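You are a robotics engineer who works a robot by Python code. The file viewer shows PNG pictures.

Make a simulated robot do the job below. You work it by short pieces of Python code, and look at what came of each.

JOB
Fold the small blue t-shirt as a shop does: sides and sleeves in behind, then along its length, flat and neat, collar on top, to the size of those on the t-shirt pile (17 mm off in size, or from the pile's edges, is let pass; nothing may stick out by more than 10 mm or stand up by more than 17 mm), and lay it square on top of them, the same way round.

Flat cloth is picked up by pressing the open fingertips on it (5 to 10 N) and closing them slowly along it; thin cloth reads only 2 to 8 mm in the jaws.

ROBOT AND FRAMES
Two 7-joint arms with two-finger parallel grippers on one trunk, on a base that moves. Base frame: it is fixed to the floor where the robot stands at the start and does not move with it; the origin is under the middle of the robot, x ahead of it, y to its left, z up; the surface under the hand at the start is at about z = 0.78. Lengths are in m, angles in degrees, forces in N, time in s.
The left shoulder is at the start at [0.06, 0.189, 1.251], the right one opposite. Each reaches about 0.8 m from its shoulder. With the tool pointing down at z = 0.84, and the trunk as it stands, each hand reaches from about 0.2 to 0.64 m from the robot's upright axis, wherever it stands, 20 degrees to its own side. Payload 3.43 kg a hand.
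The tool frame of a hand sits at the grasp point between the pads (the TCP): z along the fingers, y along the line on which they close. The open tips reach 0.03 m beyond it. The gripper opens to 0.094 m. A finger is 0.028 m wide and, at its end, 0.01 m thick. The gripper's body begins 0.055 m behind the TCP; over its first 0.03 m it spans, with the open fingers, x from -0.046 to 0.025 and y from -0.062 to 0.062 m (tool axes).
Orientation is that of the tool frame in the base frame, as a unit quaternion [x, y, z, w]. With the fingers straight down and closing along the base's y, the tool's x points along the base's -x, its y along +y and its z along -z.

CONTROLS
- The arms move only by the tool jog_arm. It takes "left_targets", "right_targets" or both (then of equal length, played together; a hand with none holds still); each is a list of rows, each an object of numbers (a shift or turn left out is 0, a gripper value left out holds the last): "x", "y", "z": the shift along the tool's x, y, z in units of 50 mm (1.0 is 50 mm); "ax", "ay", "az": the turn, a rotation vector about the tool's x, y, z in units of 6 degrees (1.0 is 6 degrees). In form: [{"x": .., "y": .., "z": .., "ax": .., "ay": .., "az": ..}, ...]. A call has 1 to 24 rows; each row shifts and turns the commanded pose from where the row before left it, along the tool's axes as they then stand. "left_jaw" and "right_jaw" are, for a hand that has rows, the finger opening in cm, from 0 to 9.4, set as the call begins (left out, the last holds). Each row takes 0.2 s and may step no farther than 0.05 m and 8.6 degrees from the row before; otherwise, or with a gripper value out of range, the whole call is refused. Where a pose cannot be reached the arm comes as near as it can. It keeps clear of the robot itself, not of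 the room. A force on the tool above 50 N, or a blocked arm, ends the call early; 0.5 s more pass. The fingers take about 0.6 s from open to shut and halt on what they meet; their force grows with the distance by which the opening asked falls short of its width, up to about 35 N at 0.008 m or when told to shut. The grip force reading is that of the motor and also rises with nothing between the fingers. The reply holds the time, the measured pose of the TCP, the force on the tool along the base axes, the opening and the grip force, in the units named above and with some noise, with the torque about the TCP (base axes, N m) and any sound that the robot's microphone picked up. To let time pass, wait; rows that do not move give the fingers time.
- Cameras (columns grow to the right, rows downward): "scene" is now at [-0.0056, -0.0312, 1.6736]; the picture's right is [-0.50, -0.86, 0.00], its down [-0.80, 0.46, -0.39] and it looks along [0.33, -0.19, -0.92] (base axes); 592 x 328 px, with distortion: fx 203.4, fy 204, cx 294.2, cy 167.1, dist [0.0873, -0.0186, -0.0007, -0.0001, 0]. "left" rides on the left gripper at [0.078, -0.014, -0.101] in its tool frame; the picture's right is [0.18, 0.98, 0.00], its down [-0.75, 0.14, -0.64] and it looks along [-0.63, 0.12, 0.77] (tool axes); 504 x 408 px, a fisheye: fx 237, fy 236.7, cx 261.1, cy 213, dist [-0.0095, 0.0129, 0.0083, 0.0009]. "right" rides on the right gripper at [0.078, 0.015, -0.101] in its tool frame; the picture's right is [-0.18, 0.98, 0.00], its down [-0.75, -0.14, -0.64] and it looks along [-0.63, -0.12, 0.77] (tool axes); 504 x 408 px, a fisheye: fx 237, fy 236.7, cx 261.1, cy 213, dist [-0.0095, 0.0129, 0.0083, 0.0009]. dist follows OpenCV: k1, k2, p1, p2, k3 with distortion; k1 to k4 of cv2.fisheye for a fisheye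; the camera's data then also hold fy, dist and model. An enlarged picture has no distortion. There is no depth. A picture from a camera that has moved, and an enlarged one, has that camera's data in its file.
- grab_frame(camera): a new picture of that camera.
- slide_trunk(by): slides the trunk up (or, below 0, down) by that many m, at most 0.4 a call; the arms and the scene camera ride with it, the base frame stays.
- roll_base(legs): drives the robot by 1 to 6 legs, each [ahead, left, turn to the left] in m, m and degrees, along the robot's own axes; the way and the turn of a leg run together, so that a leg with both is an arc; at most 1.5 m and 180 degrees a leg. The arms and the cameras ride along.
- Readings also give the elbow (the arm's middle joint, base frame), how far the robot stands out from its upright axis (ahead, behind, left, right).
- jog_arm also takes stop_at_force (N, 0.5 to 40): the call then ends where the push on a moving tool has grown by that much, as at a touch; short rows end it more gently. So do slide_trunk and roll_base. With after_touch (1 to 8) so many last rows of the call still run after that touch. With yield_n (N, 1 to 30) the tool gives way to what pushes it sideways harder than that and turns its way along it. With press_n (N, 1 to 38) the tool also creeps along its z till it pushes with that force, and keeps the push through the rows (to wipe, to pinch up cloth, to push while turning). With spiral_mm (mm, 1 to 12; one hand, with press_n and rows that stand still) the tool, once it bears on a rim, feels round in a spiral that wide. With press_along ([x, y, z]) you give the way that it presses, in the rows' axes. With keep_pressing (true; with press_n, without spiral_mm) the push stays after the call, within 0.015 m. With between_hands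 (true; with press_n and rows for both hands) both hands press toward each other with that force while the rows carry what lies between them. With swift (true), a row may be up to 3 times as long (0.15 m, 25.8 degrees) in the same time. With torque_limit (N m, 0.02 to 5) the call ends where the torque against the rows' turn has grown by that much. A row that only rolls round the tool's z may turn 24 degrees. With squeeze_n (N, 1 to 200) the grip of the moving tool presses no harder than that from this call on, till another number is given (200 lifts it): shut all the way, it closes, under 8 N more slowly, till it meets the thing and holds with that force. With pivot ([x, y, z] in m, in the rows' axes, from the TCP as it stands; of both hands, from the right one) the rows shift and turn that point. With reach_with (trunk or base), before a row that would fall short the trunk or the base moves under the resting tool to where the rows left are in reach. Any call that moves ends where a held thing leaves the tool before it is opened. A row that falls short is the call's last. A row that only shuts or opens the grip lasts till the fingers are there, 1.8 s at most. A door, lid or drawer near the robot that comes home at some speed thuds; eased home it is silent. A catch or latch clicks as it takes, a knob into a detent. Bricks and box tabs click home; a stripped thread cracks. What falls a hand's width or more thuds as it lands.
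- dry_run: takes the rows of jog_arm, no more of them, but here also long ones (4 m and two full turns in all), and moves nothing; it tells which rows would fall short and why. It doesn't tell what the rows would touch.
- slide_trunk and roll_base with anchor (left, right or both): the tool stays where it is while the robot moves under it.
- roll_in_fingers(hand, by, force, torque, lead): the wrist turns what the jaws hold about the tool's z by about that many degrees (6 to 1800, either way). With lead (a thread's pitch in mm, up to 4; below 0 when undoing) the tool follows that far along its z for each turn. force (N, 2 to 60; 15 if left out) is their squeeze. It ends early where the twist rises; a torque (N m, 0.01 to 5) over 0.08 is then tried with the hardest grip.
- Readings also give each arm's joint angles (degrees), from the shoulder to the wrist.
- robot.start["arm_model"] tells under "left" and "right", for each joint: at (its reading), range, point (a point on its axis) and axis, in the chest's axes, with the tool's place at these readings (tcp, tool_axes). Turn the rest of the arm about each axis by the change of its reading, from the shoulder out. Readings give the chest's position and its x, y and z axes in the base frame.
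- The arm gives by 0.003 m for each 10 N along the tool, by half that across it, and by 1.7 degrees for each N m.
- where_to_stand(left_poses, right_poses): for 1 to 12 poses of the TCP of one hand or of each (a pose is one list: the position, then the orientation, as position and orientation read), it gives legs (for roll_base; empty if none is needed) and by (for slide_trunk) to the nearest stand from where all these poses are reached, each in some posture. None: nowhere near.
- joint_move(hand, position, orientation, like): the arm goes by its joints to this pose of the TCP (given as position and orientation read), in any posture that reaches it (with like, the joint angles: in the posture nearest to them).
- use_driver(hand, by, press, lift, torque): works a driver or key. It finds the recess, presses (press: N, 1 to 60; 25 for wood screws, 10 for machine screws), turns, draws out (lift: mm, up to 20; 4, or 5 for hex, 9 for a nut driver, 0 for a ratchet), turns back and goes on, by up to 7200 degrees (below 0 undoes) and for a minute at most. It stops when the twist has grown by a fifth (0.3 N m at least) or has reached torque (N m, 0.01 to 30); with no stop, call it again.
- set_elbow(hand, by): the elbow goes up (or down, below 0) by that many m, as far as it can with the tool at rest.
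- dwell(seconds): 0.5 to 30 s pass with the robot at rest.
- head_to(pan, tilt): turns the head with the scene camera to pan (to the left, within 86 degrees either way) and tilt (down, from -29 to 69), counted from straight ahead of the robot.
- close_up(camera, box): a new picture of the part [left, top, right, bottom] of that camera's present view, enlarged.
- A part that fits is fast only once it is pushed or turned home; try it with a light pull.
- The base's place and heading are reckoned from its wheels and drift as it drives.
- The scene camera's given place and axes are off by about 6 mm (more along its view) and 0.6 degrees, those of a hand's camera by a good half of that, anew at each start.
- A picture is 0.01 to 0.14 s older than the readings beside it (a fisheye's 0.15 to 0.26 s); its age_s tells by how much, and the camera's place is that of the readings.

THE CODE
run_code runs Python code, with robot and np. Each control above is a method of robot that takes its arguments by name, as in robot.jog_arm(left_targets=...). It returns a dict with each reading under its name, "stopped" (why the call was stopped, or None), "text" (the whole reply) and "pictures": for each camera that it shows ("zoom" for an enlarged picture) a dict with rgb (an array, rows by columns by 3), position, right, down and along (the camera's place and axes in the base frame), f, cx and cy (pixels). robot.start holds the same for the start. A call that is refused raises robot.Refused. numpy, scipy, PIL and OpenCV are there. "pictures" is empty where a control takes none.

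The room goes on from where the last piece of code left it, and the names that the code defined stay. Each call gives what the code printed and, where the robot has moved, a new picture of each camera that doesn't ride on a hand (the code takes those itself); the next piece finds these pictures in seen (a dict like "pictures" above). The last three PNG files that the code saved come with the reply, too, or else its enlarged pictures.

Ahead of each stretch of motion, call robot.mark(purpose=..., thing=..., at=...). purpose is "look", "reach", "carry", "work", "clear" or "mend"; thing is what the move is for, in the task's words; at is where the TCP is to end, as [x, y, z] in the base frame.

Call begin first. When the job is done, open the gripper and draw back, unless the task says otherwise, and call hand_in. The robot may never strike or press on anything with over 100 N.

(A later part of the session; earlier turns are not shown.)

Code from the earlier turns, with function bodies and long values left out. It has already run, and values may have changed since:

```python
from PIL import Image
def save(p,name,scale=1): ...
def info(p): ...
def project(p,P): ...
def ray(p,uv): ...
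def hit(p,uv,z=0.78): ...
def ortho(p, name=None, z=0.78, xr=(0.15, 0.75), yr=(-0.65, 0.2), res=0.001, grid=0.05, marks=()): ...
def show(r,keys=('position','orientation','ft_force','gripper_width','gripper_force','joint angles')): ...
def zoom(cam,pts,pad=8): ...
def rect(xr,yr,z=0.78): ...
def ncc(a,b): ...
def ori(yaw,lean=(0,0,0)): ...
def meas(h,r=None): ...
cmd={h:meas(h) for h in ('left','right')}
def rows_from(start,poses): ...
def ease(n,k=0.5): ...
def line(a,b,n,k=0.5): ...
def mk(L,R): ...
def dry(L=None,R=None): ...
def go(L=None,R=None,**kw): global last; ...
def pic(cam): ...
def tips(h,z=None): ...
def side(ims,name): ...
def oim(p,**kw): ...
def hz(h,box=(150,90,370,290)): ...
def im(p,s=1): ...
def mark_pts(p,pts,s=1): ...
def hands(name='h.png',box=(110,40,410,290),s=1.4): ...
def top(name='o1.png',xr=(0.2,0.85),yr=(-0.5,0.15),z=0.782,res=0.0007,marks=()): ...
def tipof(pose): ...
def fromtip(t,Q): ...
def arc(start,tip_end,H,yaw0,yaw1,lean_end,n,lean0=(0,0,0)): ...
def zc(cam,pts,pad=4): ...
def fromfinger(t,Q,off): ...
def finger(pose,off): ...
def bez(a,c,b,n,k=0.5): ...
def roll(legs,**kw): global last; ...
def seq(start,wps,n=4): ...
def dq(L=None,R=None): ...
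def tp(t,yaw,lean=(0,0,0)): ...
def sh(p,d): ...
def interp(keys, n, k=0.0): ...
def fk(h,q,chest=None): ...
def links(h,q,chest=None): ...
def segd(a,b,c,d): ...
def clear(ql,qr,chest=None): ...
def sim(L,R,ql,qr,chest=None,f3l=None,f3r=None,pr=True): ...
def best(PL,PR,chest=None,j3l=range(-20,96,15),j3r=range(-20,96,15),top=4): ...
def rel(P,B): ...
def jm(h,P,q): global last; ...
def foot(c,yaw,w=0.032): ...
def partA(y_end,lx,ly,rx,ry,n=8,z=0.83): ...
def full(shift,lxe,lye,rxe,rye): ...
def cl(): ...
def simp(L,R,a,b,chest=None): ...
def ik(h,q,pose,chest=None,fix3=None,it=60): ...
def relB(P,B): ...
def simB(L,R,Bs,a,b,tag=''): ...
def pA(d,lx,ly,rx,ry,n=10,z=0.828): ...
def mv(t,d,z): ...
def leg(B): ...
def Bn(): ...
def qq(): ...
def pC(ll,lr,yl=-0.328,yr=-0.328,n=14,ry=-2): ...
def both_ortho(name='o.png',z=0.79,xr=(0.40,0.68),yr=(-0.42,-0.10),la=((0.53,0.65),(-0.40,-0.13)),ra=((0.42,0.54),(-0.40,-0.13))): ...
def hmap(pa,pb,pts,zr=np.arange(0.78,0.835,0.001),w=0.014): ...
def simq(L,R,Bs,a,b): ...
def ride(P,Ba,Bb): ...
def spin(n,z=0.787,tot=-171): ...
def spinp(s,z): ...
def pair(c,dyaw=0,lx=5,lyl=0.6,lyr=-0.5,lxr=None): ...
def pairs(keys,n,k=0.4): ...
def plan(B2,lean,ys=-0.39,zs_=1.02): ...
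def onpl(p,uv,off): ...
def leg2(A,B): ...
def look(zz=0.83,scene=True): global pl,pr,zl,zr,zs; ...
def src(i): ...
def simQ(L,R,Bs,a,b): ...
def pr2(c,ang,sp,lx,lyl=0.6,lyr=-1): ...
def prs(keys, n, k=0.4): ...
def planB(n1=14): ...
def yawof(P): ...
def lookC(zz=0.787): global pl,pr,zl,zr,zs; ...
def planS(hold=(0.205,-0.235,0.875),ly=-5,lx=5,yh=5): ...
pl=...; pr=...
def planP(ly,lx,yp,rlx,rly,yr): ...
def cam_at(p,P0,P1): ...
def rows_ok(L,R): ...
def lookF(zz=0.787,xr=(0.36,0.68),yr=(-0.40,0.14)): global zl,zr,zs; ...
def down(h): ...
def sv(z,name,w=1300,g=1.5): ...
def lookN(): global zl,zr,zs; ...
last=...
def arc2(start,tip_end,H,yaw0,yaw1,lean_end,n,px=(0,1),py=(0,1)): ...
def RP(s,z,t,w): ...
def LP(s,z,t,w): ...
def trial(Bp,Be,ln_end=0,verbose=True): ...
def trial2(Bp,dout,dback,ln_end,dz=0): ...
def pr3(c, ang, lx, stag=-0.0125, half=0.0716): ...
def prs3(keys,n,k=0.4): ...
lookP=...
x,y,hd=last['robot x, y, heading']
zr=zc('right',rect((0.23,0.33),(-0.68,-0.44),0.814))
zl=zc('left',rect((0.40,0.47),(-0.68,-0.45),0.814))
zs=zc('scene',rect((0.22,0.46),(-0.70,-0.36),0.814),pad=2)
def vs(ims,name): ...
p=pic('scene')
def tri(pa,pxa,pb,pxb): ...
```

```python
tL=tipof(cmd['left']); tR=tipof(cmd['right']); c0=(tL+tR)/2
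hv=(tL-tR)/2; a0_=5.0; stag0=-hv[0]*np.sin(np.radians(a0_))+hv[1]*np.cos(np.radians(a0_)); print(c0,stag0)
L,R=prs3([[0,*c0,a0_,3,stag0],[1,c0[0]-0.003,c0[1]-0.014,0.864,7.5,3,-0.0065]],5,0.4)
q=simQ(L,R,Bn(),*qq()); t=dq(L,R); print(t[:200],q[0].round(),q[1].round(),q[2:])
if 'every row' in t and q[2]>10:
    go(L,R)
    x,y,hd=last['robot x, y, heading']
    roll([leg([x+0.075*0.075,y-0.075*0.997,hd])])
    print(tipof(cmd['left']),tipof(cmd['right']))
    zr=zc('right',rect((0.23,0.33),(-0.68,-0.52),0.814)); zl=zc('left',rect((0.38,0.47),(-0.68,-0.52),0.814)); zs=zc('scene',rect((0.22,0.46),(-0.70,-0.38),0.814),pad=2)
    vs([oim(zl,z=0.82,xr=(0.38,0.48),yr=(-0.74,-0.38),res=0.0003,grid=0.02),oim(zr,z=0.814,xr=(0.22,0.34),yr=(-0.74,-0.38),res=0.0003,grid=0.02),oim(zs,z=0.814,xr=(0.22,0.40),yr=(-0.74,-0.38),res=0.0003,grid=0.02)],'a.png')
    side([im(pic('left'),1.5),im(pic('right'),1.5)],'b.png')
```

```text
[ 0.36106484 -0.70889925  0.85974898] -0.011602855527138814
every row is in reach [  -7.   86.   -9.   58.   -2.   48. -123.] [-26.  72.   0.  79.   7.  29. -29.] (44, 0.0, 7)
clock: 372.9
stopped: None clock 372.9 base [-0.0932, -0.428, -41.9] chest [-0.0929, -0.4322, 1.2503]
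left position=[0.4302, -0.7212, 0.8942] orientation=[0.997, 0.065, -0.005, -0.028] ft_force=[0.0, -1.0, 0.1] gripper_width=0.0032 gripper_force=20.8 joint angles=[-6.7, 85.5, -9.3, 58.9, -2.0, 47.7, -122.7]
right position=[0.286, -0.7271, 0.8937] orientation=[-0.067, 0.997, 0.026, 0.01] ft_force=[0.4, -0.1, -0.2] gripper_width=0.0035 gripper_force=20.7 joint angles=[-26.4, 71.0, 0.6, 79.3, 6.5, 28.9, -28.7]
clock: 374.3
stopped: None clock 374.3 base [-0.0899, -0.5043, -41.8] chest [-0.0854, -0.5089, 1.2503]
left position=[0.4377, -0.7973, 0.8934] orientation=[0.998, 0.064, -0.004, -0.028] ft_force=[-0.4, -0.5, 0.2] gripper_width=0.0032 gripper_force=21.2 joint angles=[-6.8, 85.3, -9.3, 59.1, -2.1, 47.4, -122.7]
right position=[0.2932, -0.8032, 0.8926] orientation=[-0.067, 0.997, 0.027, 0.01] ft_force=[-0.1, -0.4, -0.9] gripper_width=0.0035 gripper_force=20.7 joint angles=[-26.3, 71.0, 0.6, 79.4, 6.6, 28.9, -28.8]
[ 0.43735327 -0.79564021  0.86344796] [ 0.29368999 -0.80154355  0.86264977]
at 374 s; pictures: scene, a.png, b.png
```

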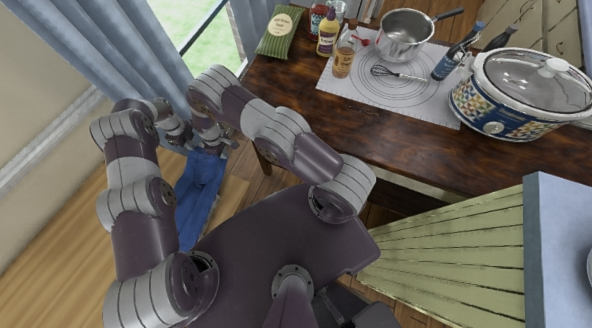

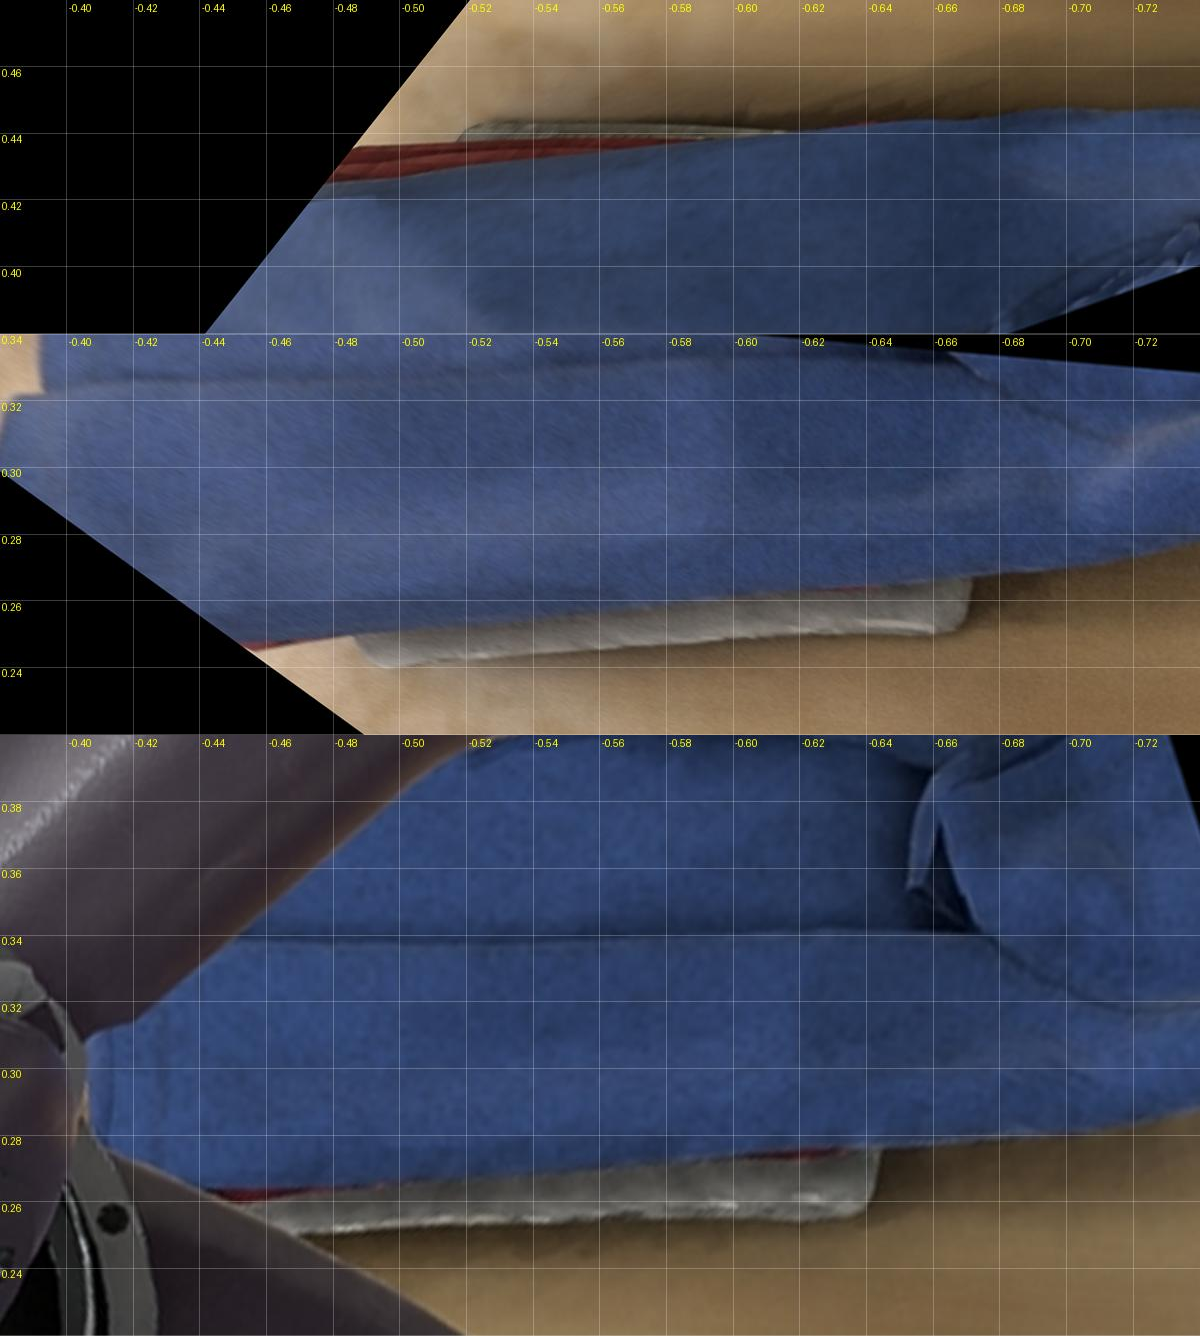

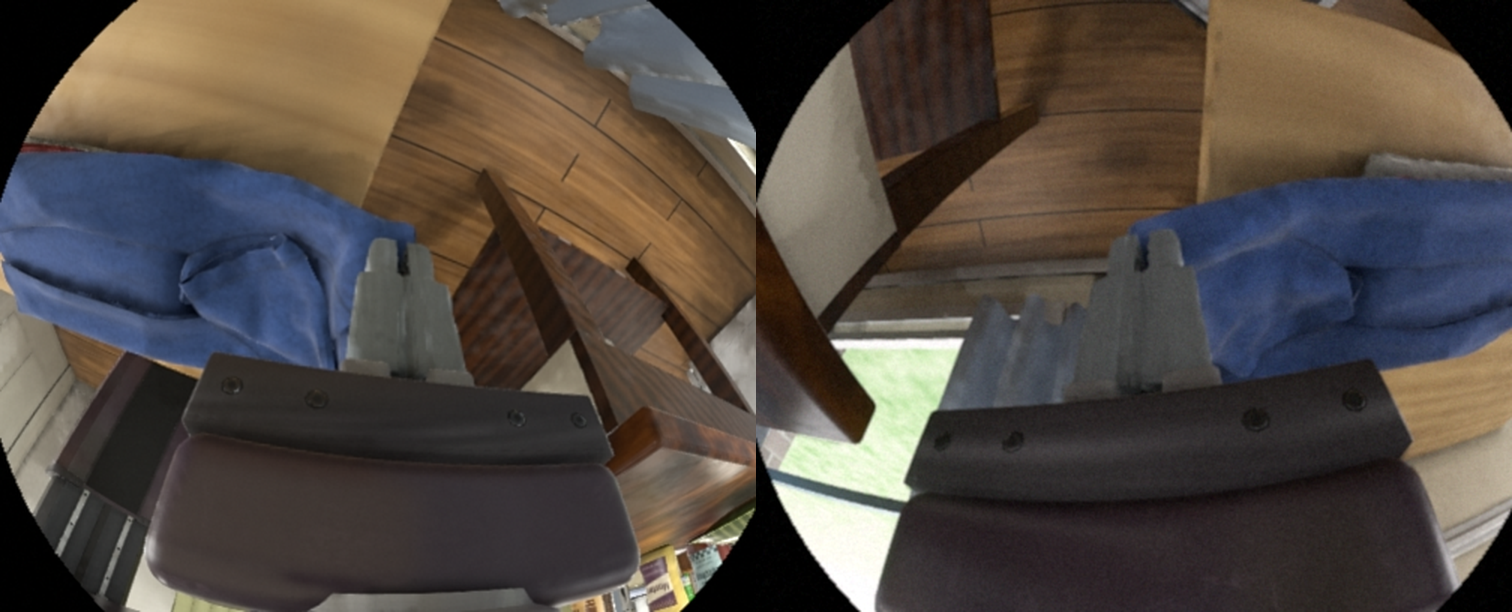

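```python
tL=tipof(cmd['left']); tR=tipof(cmd['right']); c0=(tL+tR)/2
hv=(tL-tR)/2; a0_=7.5; stag0=-hv[0]*np.sin(np.radians(a0_))+hv[1]*np.cos(np.radians(a0_)); print(c0,stag0)
ok=None
for lx in (0,-2,-4):
    L,R=prs3([[0,*c0,a0_,3,stag0],[1,c0[0]+0.0055,c0[1]-0.043,0.860,6.3,lx,-0.007]],6,0.5)
    q=simQ(L,R,Bn(),*qq()); t=dq(L,R); print(lx,t[:200],q[0].round(),q[1].round(),q[2:])
    if 'every row' in t and q[2]>10 and q[4]>=1 and ok is None: ok=(L,R)
if ok:
    go(*ok); print(cl())
    zr=zc('right',rect((0.23,0.40),(-0.72,-0.56),0.814)); zl=zc('left',rect((0.34,0.47),(-0.72,-0.56),0.814)); zs=zc('scene',rect((0.22,0.46),(-0.80,-0.38),0.814),pad=2)
    vs([oim(zl,z=0.82,xr=(0.38,0.48),yr=(-0.74,-0.38),res=0.0003,grid=0.02),oim(zr,z=0.814,xr=(0.22,0.34),yr=(-0.74,-0.38),res=0.0003,grid=0.02),oim(zs,z=0.818,xr=(0.22,0.40),yr=(-0.74,-0.38),res=0.0003,grid=0.02)],'a.png')
    side([im(pic('left'),1.5),im(pic('right'),1.5)],'b.png'); sv(zs,'c.png',1000,1.4)
```

```text
[ 0.36552163 -0.79859188  0.86304887] -0.006449496809766558
0 left hand would fall short: row 6 (row 6: joint 6 at its end (1 is at the shoulder); short by 0.006 m and 0.0 degrees; no clear posture reaches the last pose from here; it does with the base 0.1 m ahe [  -8.   95.  -12.   42.    1.   55. -124.] [-23.  74.  -1.  75.   1.  31. -25.] (48, 0.0028, 0)
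-2 every row is in reach [  -8.   94.  -12.   45.    2.   52. -125.] [-24.  74.  -1.  75.  -3.  30. -21.] (49, 0.0001, 2)
-4 every row is in reach [  -7.   92.  -11.   49.    4.   48. -127.] [-25.  74.  -0.  76.  -7.  29. -17.] (51, 0.0001, 6)
clock: 376.0
stopped: None clock 376.0 base [-0.09, -0.5041, -41.8] chest [-0.086, -0.5067, 1.2502]
left position=[0.4427, -0.8374, 0.8905] orientation=[0.998, 0.054, -0.005, 0.019] ft_force=[-0.6, -0.3, -0.2] gripper_width=0.0032 gripper_force=21.5 joint angles=[-8.0, 92.8, -11.8, 46.2, 2.3, 51.3, -125.6]
right position=[0.2985, -0.8395, 0.8909] orientation=[-0.055, 0.998, -0.018, 0.011] ft_force=[0.2, -0.1, -0.8] gripper_width=0.0035 gripper_force=20.7 joint angles=[-24.2, 72.9, -0.1, 76.0, -3.1, 29.2, -21.1]
(np.float64(0.05), 'fore', 'fore')
at 376 s; pictures: scene, a.png, b.png, c.png
```

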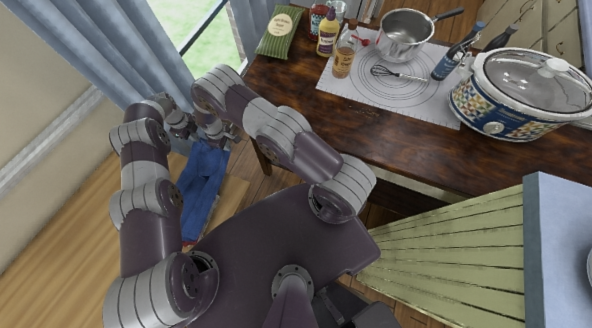

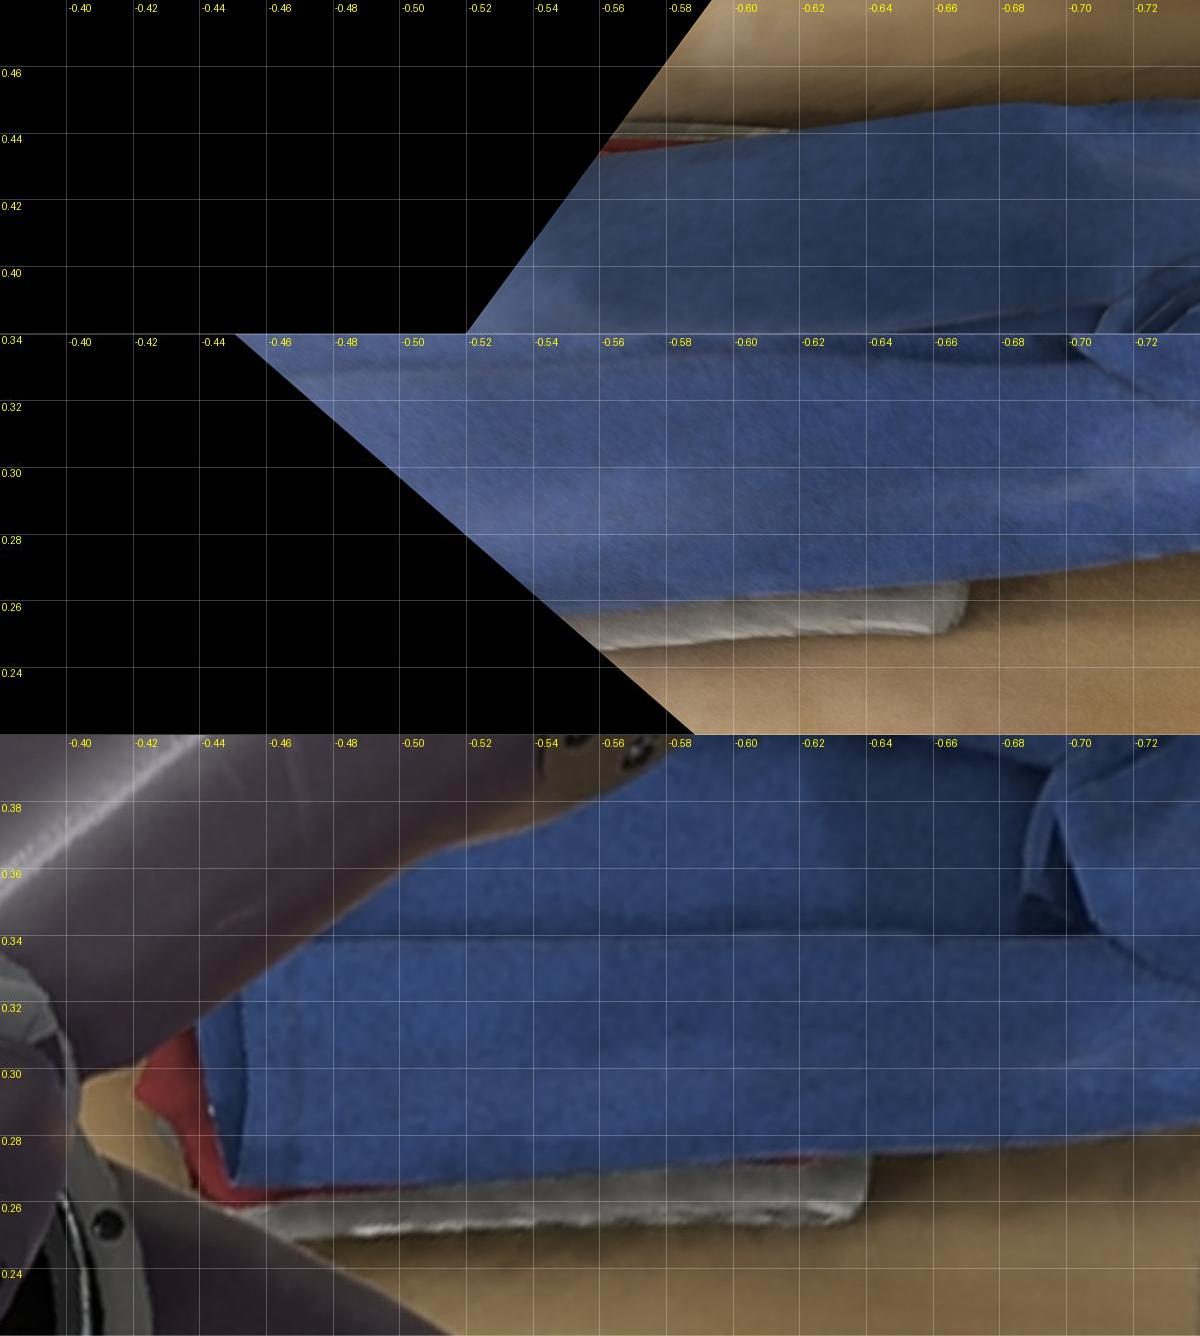

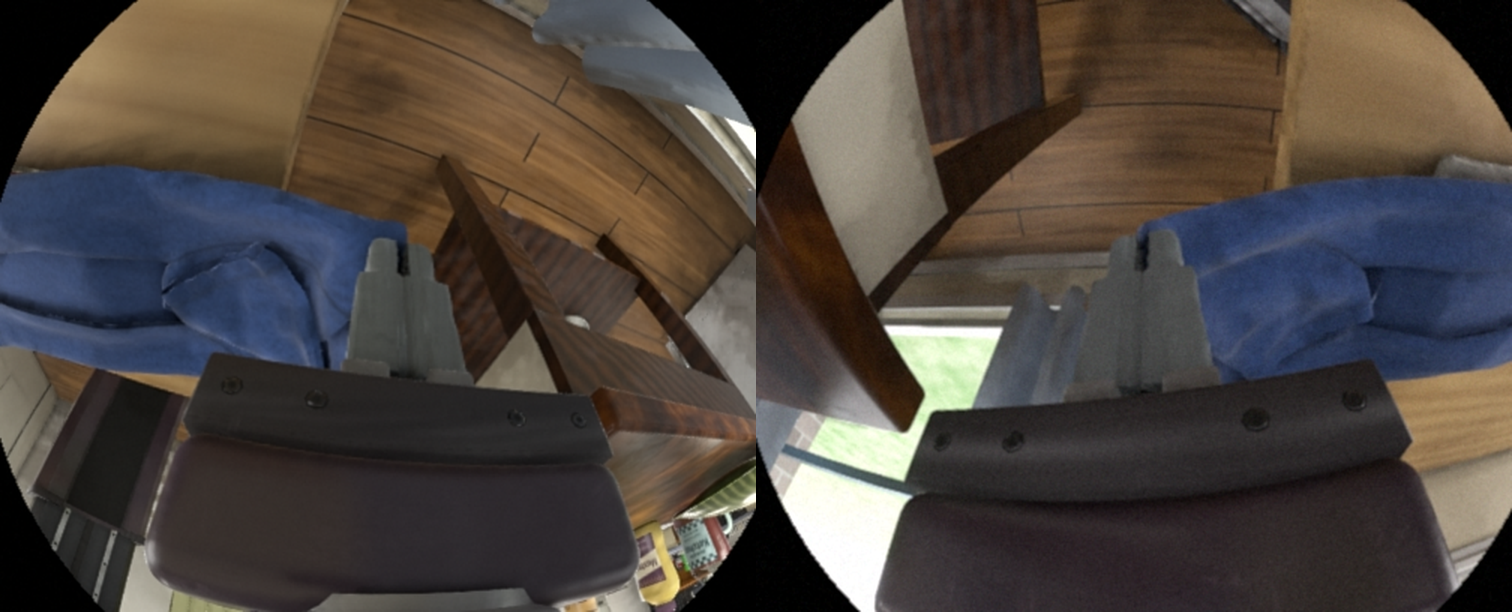

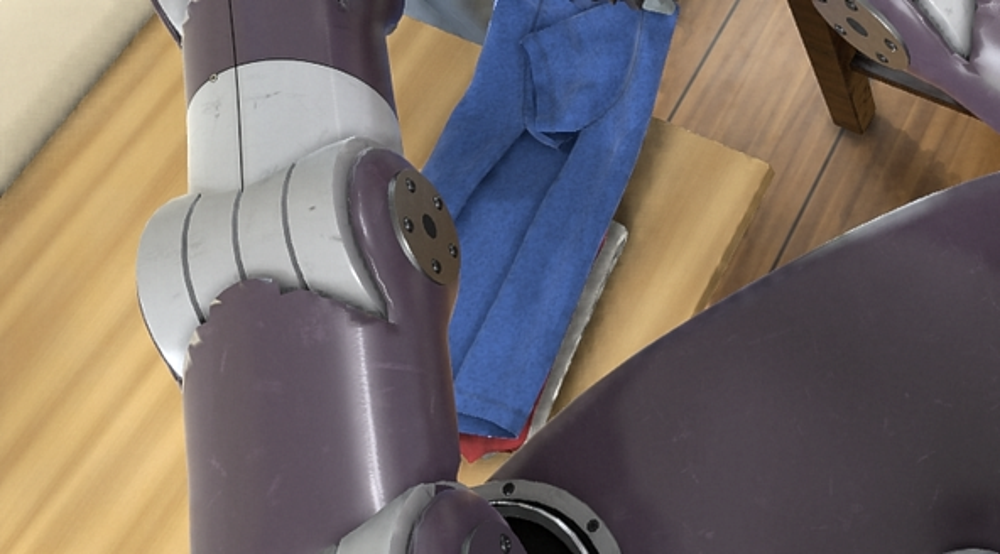

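```python
tL=tipof(cmd['left']); tR=tipof(cmd['right']); c0=(tL+tR)/2; print(c0)
L,R=prs3([[0,*c0,6.3,-2,-0.007],[0.45,0.366,-0.792,0.868,6,-1,-0.004],[1,0.361,-0.735,0.866,5.6,0,0.0]],9,0.4)
q=simQ(L,R,Bn(),*qq()); t=dq(L,R); print(t[:200],q[0].round(),q[1].round(),q[2:])
if 'every row' in t and q[2]>10:
    robot.mark(purpose='work',thing='small blue t-shirt: fold it along its length on the pile',at=[0.265,-0.45,0.868])
    go(L,R); print(cl())
    side([im(pic('left'),1.5),im(pic('right'),1.5)],'b.png')
    zs=zc('scene',rect((0.22,0.46),(-0.80,-0.38),0.814),pad=2); sv(zs,'c.png',1000,1.4)
```

```text
[ 0.37102163 -0.84159188  0.86      ]
every row is in reach [  -1.   73.   -3.   80.    1.   30. -132.] [-35.  68.   3.  84.   0.  25. -13.] (49, 0.0001, 4)
clock: 378.8
stopped: None clock 378.8 base [-0.09, -0.5041, -41.8] chest [-0.0857, -0.5057, 1.2504]
left position=[0.4321, -0.7255, 0.8968] orientation=[0.999, 0.049, -0.003, 0.001] ft_force=[-0.1, -0.8, 0.0] gripper_width=0.0032 gripper_force=20.8 joint angles=[-0.9, 71.5, -1.3, 80.6, 0.6, 29.4, -132.4]
right position=[0.289, -0.7402, 0.8967] orientation=[-0.048, 0.999, -0.001, 0.009] ft_force=[-0.2, -0.3, -0.3] gripper_width=0.0035 gripper_force=20.4 joint angles=[-34.9, 67.2, 3.3, 83.9, 0.0, 24.4, -12.3]
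(np.float64(0.05), 'j4', 'fore0')
at 379 s; pictures: scene, b.png, c.png
```

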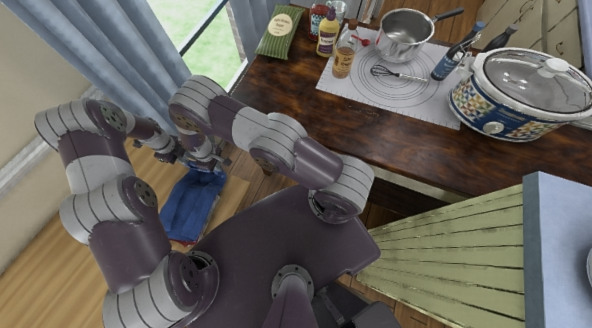

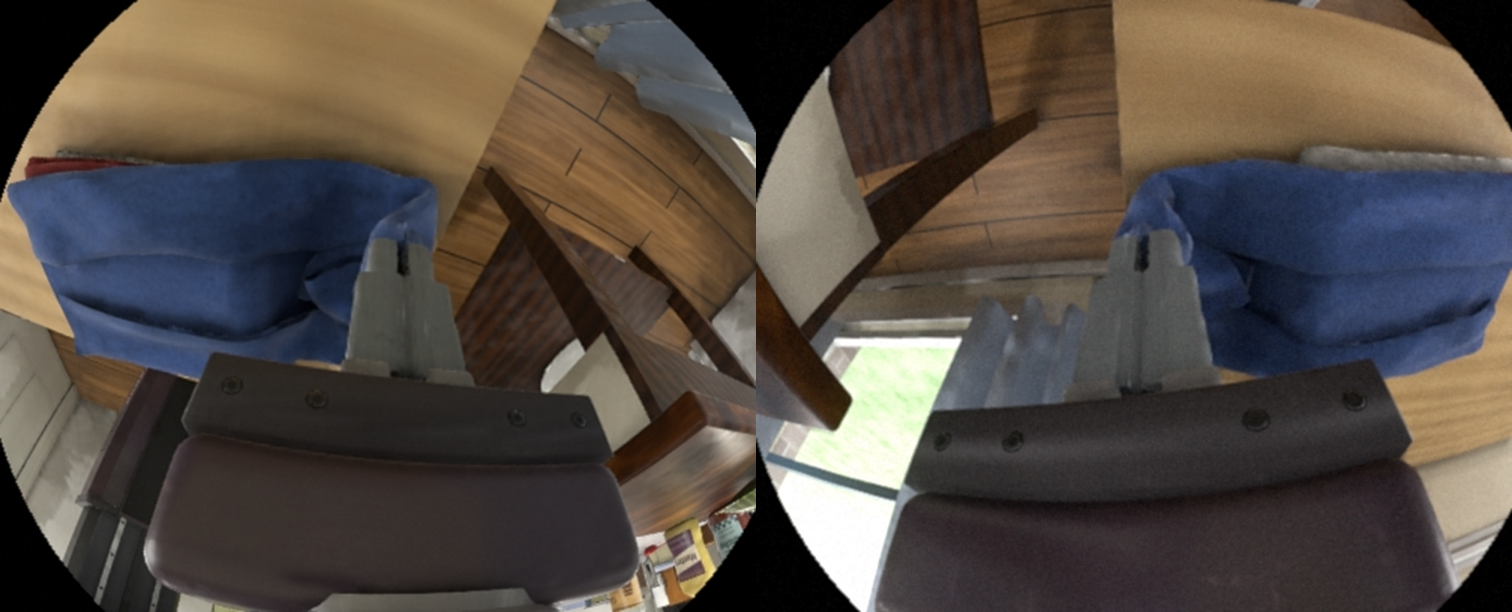

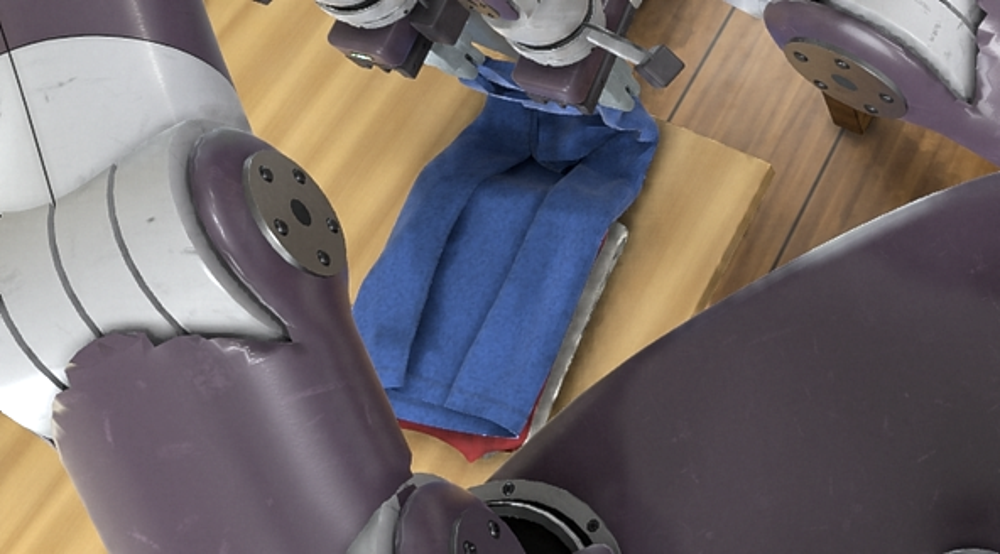

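```python
x,y,hd=last['robot x, y, heading']
roll([leg([x-0.20*0.094,y+0.20*0.9956,hd])])
print(tipof(cmd['left']),tipof(cmd['right']))
def lookQ(zz=0.82):
    global zl,zr,zs,pl,pr
    pl=pic('left'); pr=pic('right'); side([im(pl,1.5),im(pr,1.5)],'b.png')
    zl=zc('left',rect((0.33,0.47),(-0.68,-0.40),0.82)); zr=zc('right',rect((0.23,0.37),(-0.68,-0.40),0.82)); zs=zc('scene',rect((0.22,0.46),(-0.70,-0.38),0.82),pad=2)
    vs([oim(zl,z=zz,xr=(0.30,0.47),yr=(-0.72,-0.36),res=0.0003,grid=0.02),oim(zr,z=zz,xr=(0.22,0.39),yr=(-0.72,-0.36),res=0.0003,grid=0.02)],'a.png')
    sv(zs,'c.png',1000,1.4)
lookQ()
```

```text
clock: 380.9
stopped: None clock 380.9 base [-0.1061, -0.3047, -41.6] chest [-0.1057, -0.3033, 1.2505]
left position=[0.4119, -0.5236, 0.897] orientation=[0.999, 0.049, -0.003, 0.002] ft_force=[-0.1, -0.7, 0.2] gripper_width=0.0032 gripper_force=21.3 joint angles=[-0.9, 71.5, -1.3, 80.6, 0.7, 29.3, -132.4]
right position=[0.2689, -0.5383, 0.8972] orientation=[-0.048, 0.999, -0.002, 0.009] ft_force=[0.1, -0.4, -0.9] gripper_width=0.0035 gripper_force=20.9 joint angles=[-35.0, 67.2, 3.4, 84.0, -0.1, 24.4, -12.1]
[ 0.41172613 -0.52372865  0.86700078] [ 0.26944501 -0.53839392  0.8672051 ]
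at 381 s; pictures: scene, b.png, a.png, c.png
```

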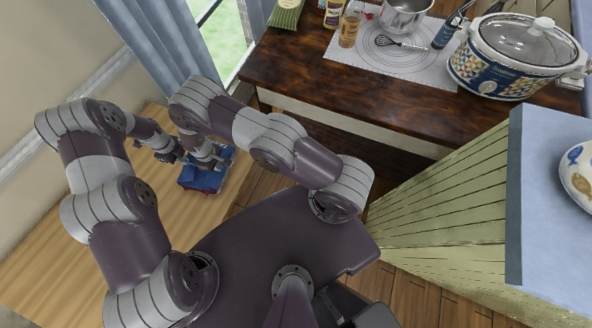

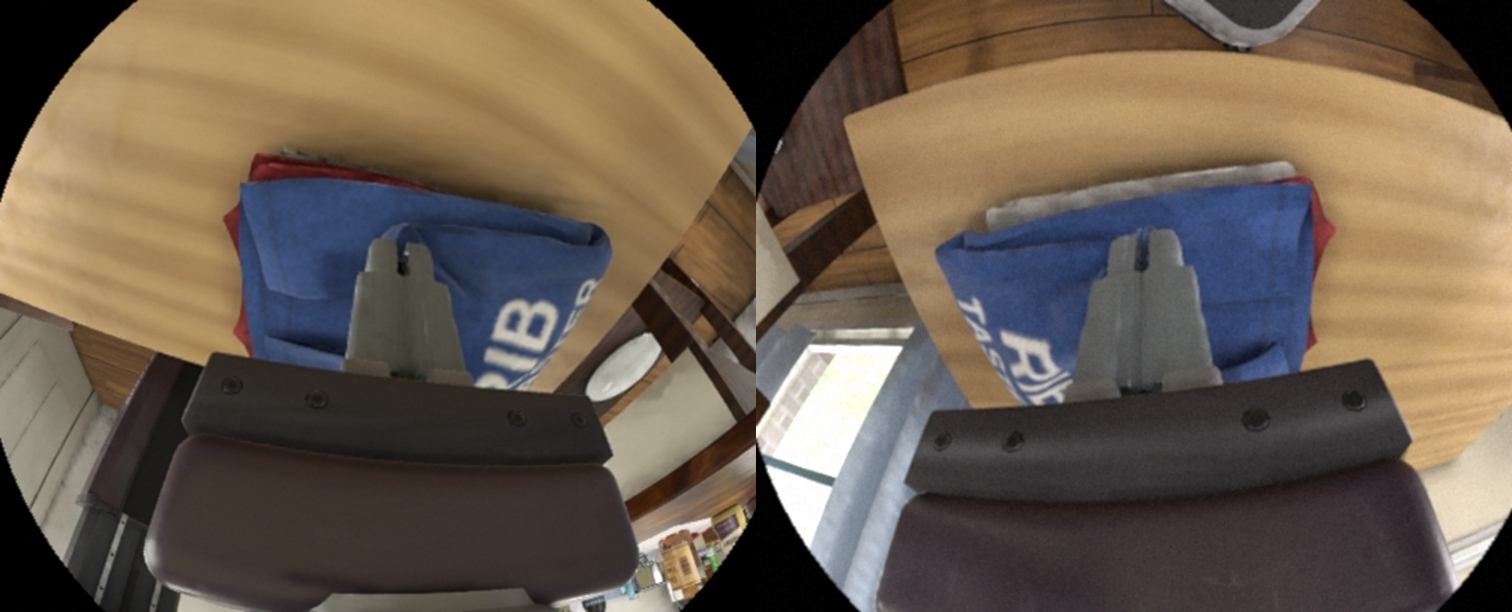

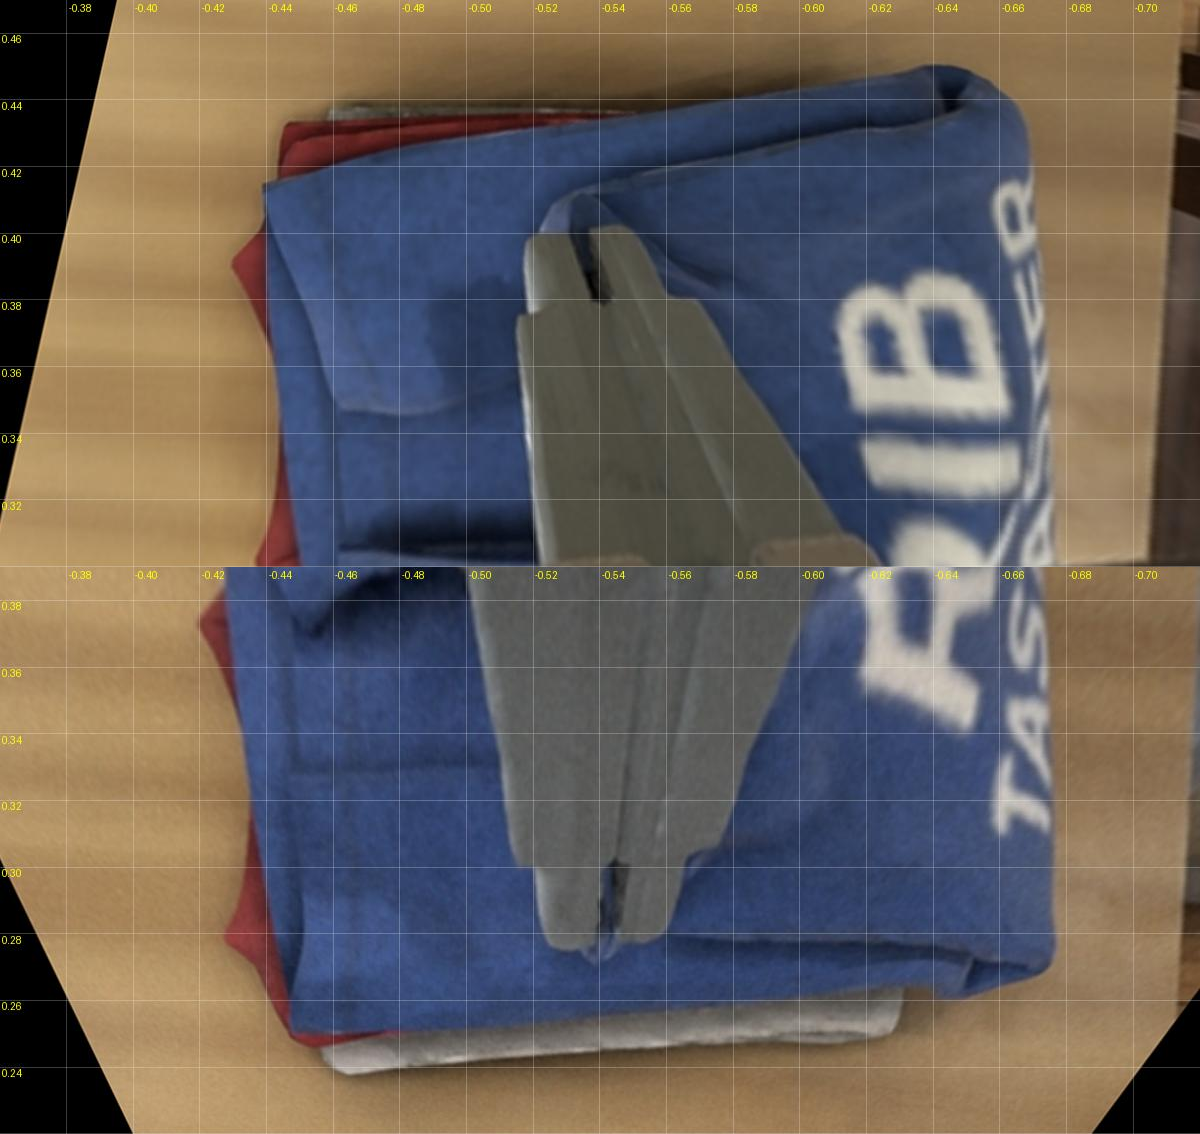

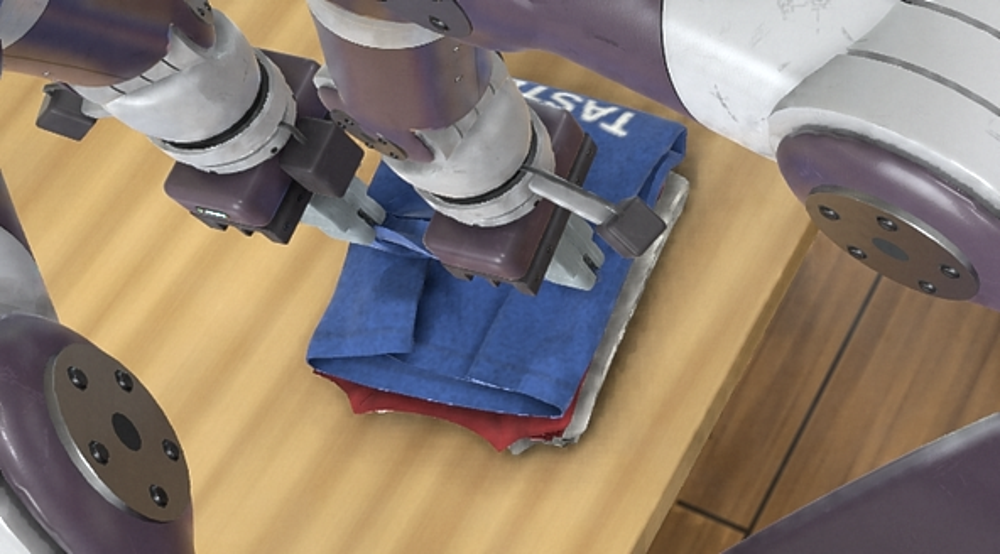

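```python
z=zc('scene',rect((0.29,0.42),(-0.56,-0.48),0.855),pad=1); sv(z,'a.png',1000,1.6)
side([im(hz('left',(150,110,350,260)),1.4),im(hz('right',(180,110,380,260)),1.4)],'b.png')
```

```text
at 381 s; pictures: a.png, b.png
```

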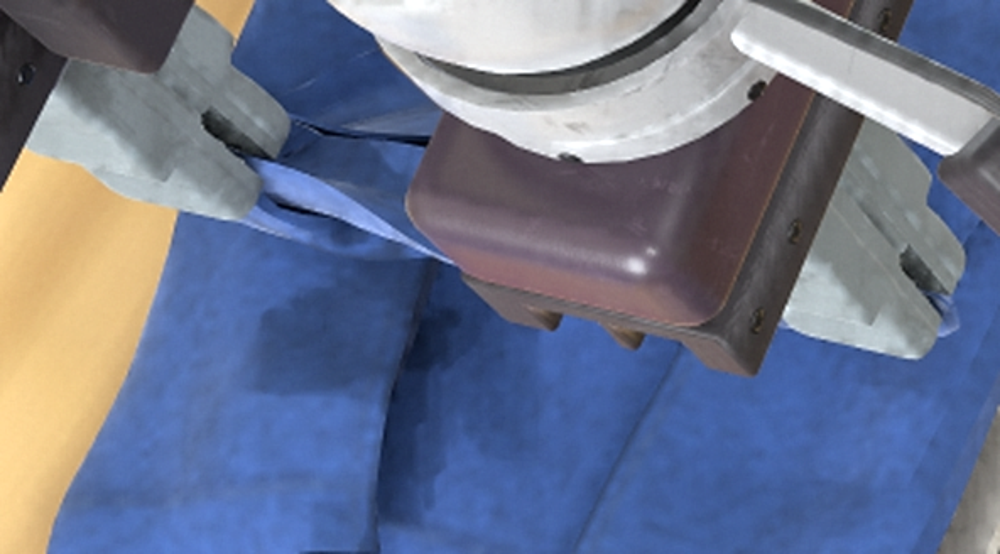

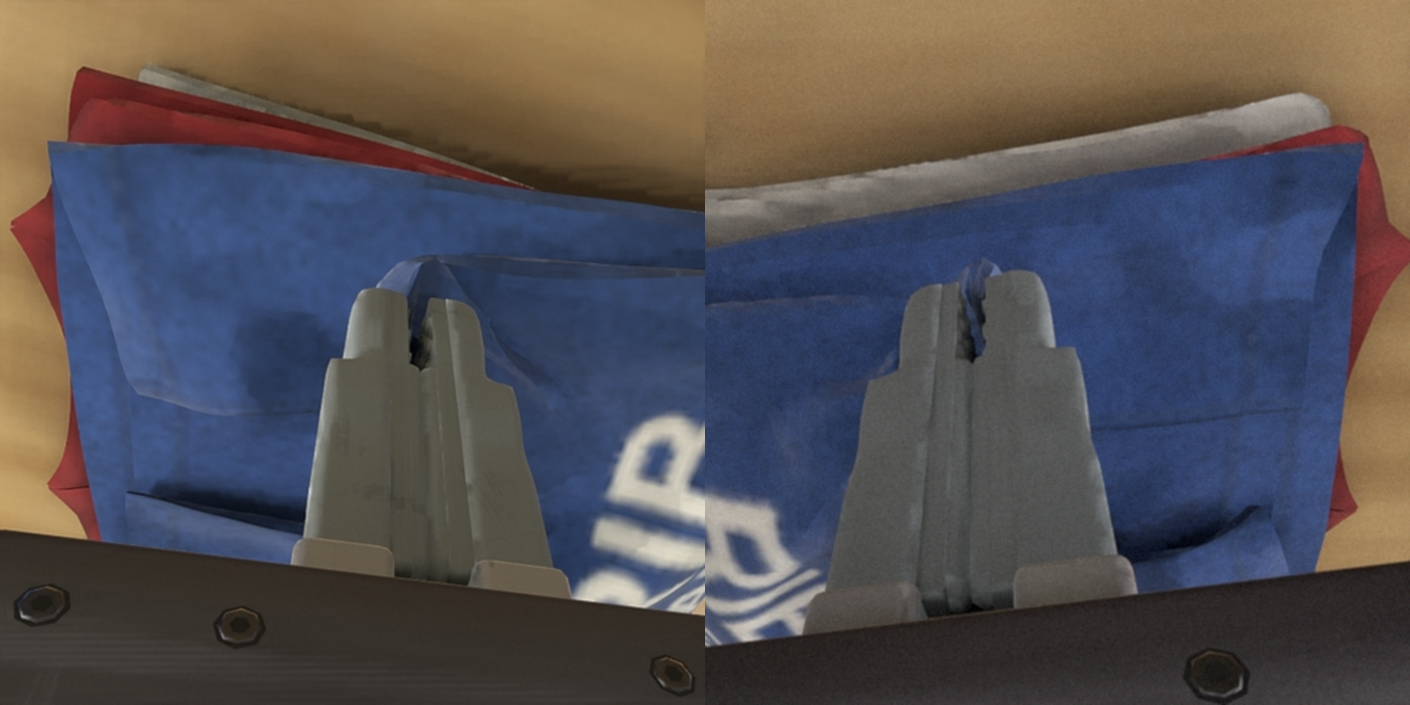

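```python
tL=tipof(cmd['left']); tR=tipof(cmd['right']); c0=(tL+tR)/2; print(c0)
ok=None
for lx in (-14,-10,-7,-4,0):
    L,R=prs3([[0,*c0,5.6,0,0.0],[0.5,0.3385,-0.484,0.864,5.5,lx*0.5,0.005],[0.8,0.337,-0.463,0.850,5.4,lx*0.85,0.0068],[1,0.337,-0.459,0.839,5.4,lx,0.0068]],10,0.4)
    q=simQ(L,R,Bn(),*qq()); t=dq(L,R); print(lx,t[:120],q[0].round(),q[1].round(),q[2:])
    if 'every row' in t and q[2]>=18 and q[4]>=5 and ok is None: ok=(L,R); lxf=lx
print(lxf)
```

```text
[ 0.34058557 -0.53106128  0.86710294]
-14 every row is in reach [  13.   38.   75.   38.   29.   26. -172.] [-50.  72.   6.  79. -30.  28.  31.] (33, 0.0001, 0)
-10 every row is in reach [  11.   48.   45.   66.   30.   18. -172.] [-48.  71.   5.  80. -24.  25.  23.] (37, 0.0001, 0)
-7 every row is in reach [  10.   66.    8.   91.   29.   13. -171.] [-47.  71.   5.  81. -18.  24.  16.] (35, 0.0001, 1)
-4 every row is in reach [   8.   68.    5.   91.   15.   14. -155.] [-45.  71.   4.  82. -10.  23.   8.] (38, 0.0001, 16)
0 every row is in reach [   6.   69.    4.   90.    1.   18. -140.] [-43.  71.   4.  82.   0.  22.  -4.] (44, 0.0001, 24)
-4
at 381 s; pictures: scene
```

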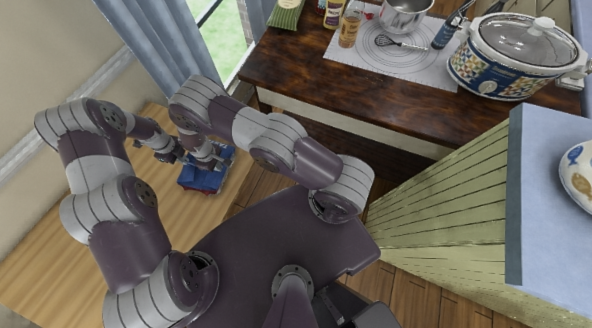

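```python
go(*ok); print(cl()); print(tipof(cmd['left']),tipof(cmd['right']))
lookQ(0.826)
```

```text
clock: 383.3
stopped: None clock 383.3 base [-0.1061, -0.3048, -41.6] chest [-0.1056, -0.3039, 1.2503]
left position=[0.4083, -0.4445, 0.8684] orientation=[0.998, 0.046, -0.008, 0.033] ft_force=[-0.1, -0.7, 0.6] gripper_width=0.0032 gripper_force=21.7 joint angles=[8.3, 67.1, 6.0, 91.2, 14.2, 14.6, -155.0]
right position=[0.2656, -0.4717, 0.8689] orientation=[-0.046, 0.998, -0.032, 0.007] ft_force=[-0.1, -0.1, 0.7] gripper_width=0.0035 gripper_force=20.2 joint angles=[-45.0, 70.5, 5.0, 81.6, -9.9, 22.3, 7.2]
(np.float64(0.039), 'j3', 'j4')
[ 0.4076423  -0.44549202  0.839     ] [ 0.2663577  -0.47250798  0.839     ]
at 383 s; pictures: scene, b.png, a.png, c.png
```

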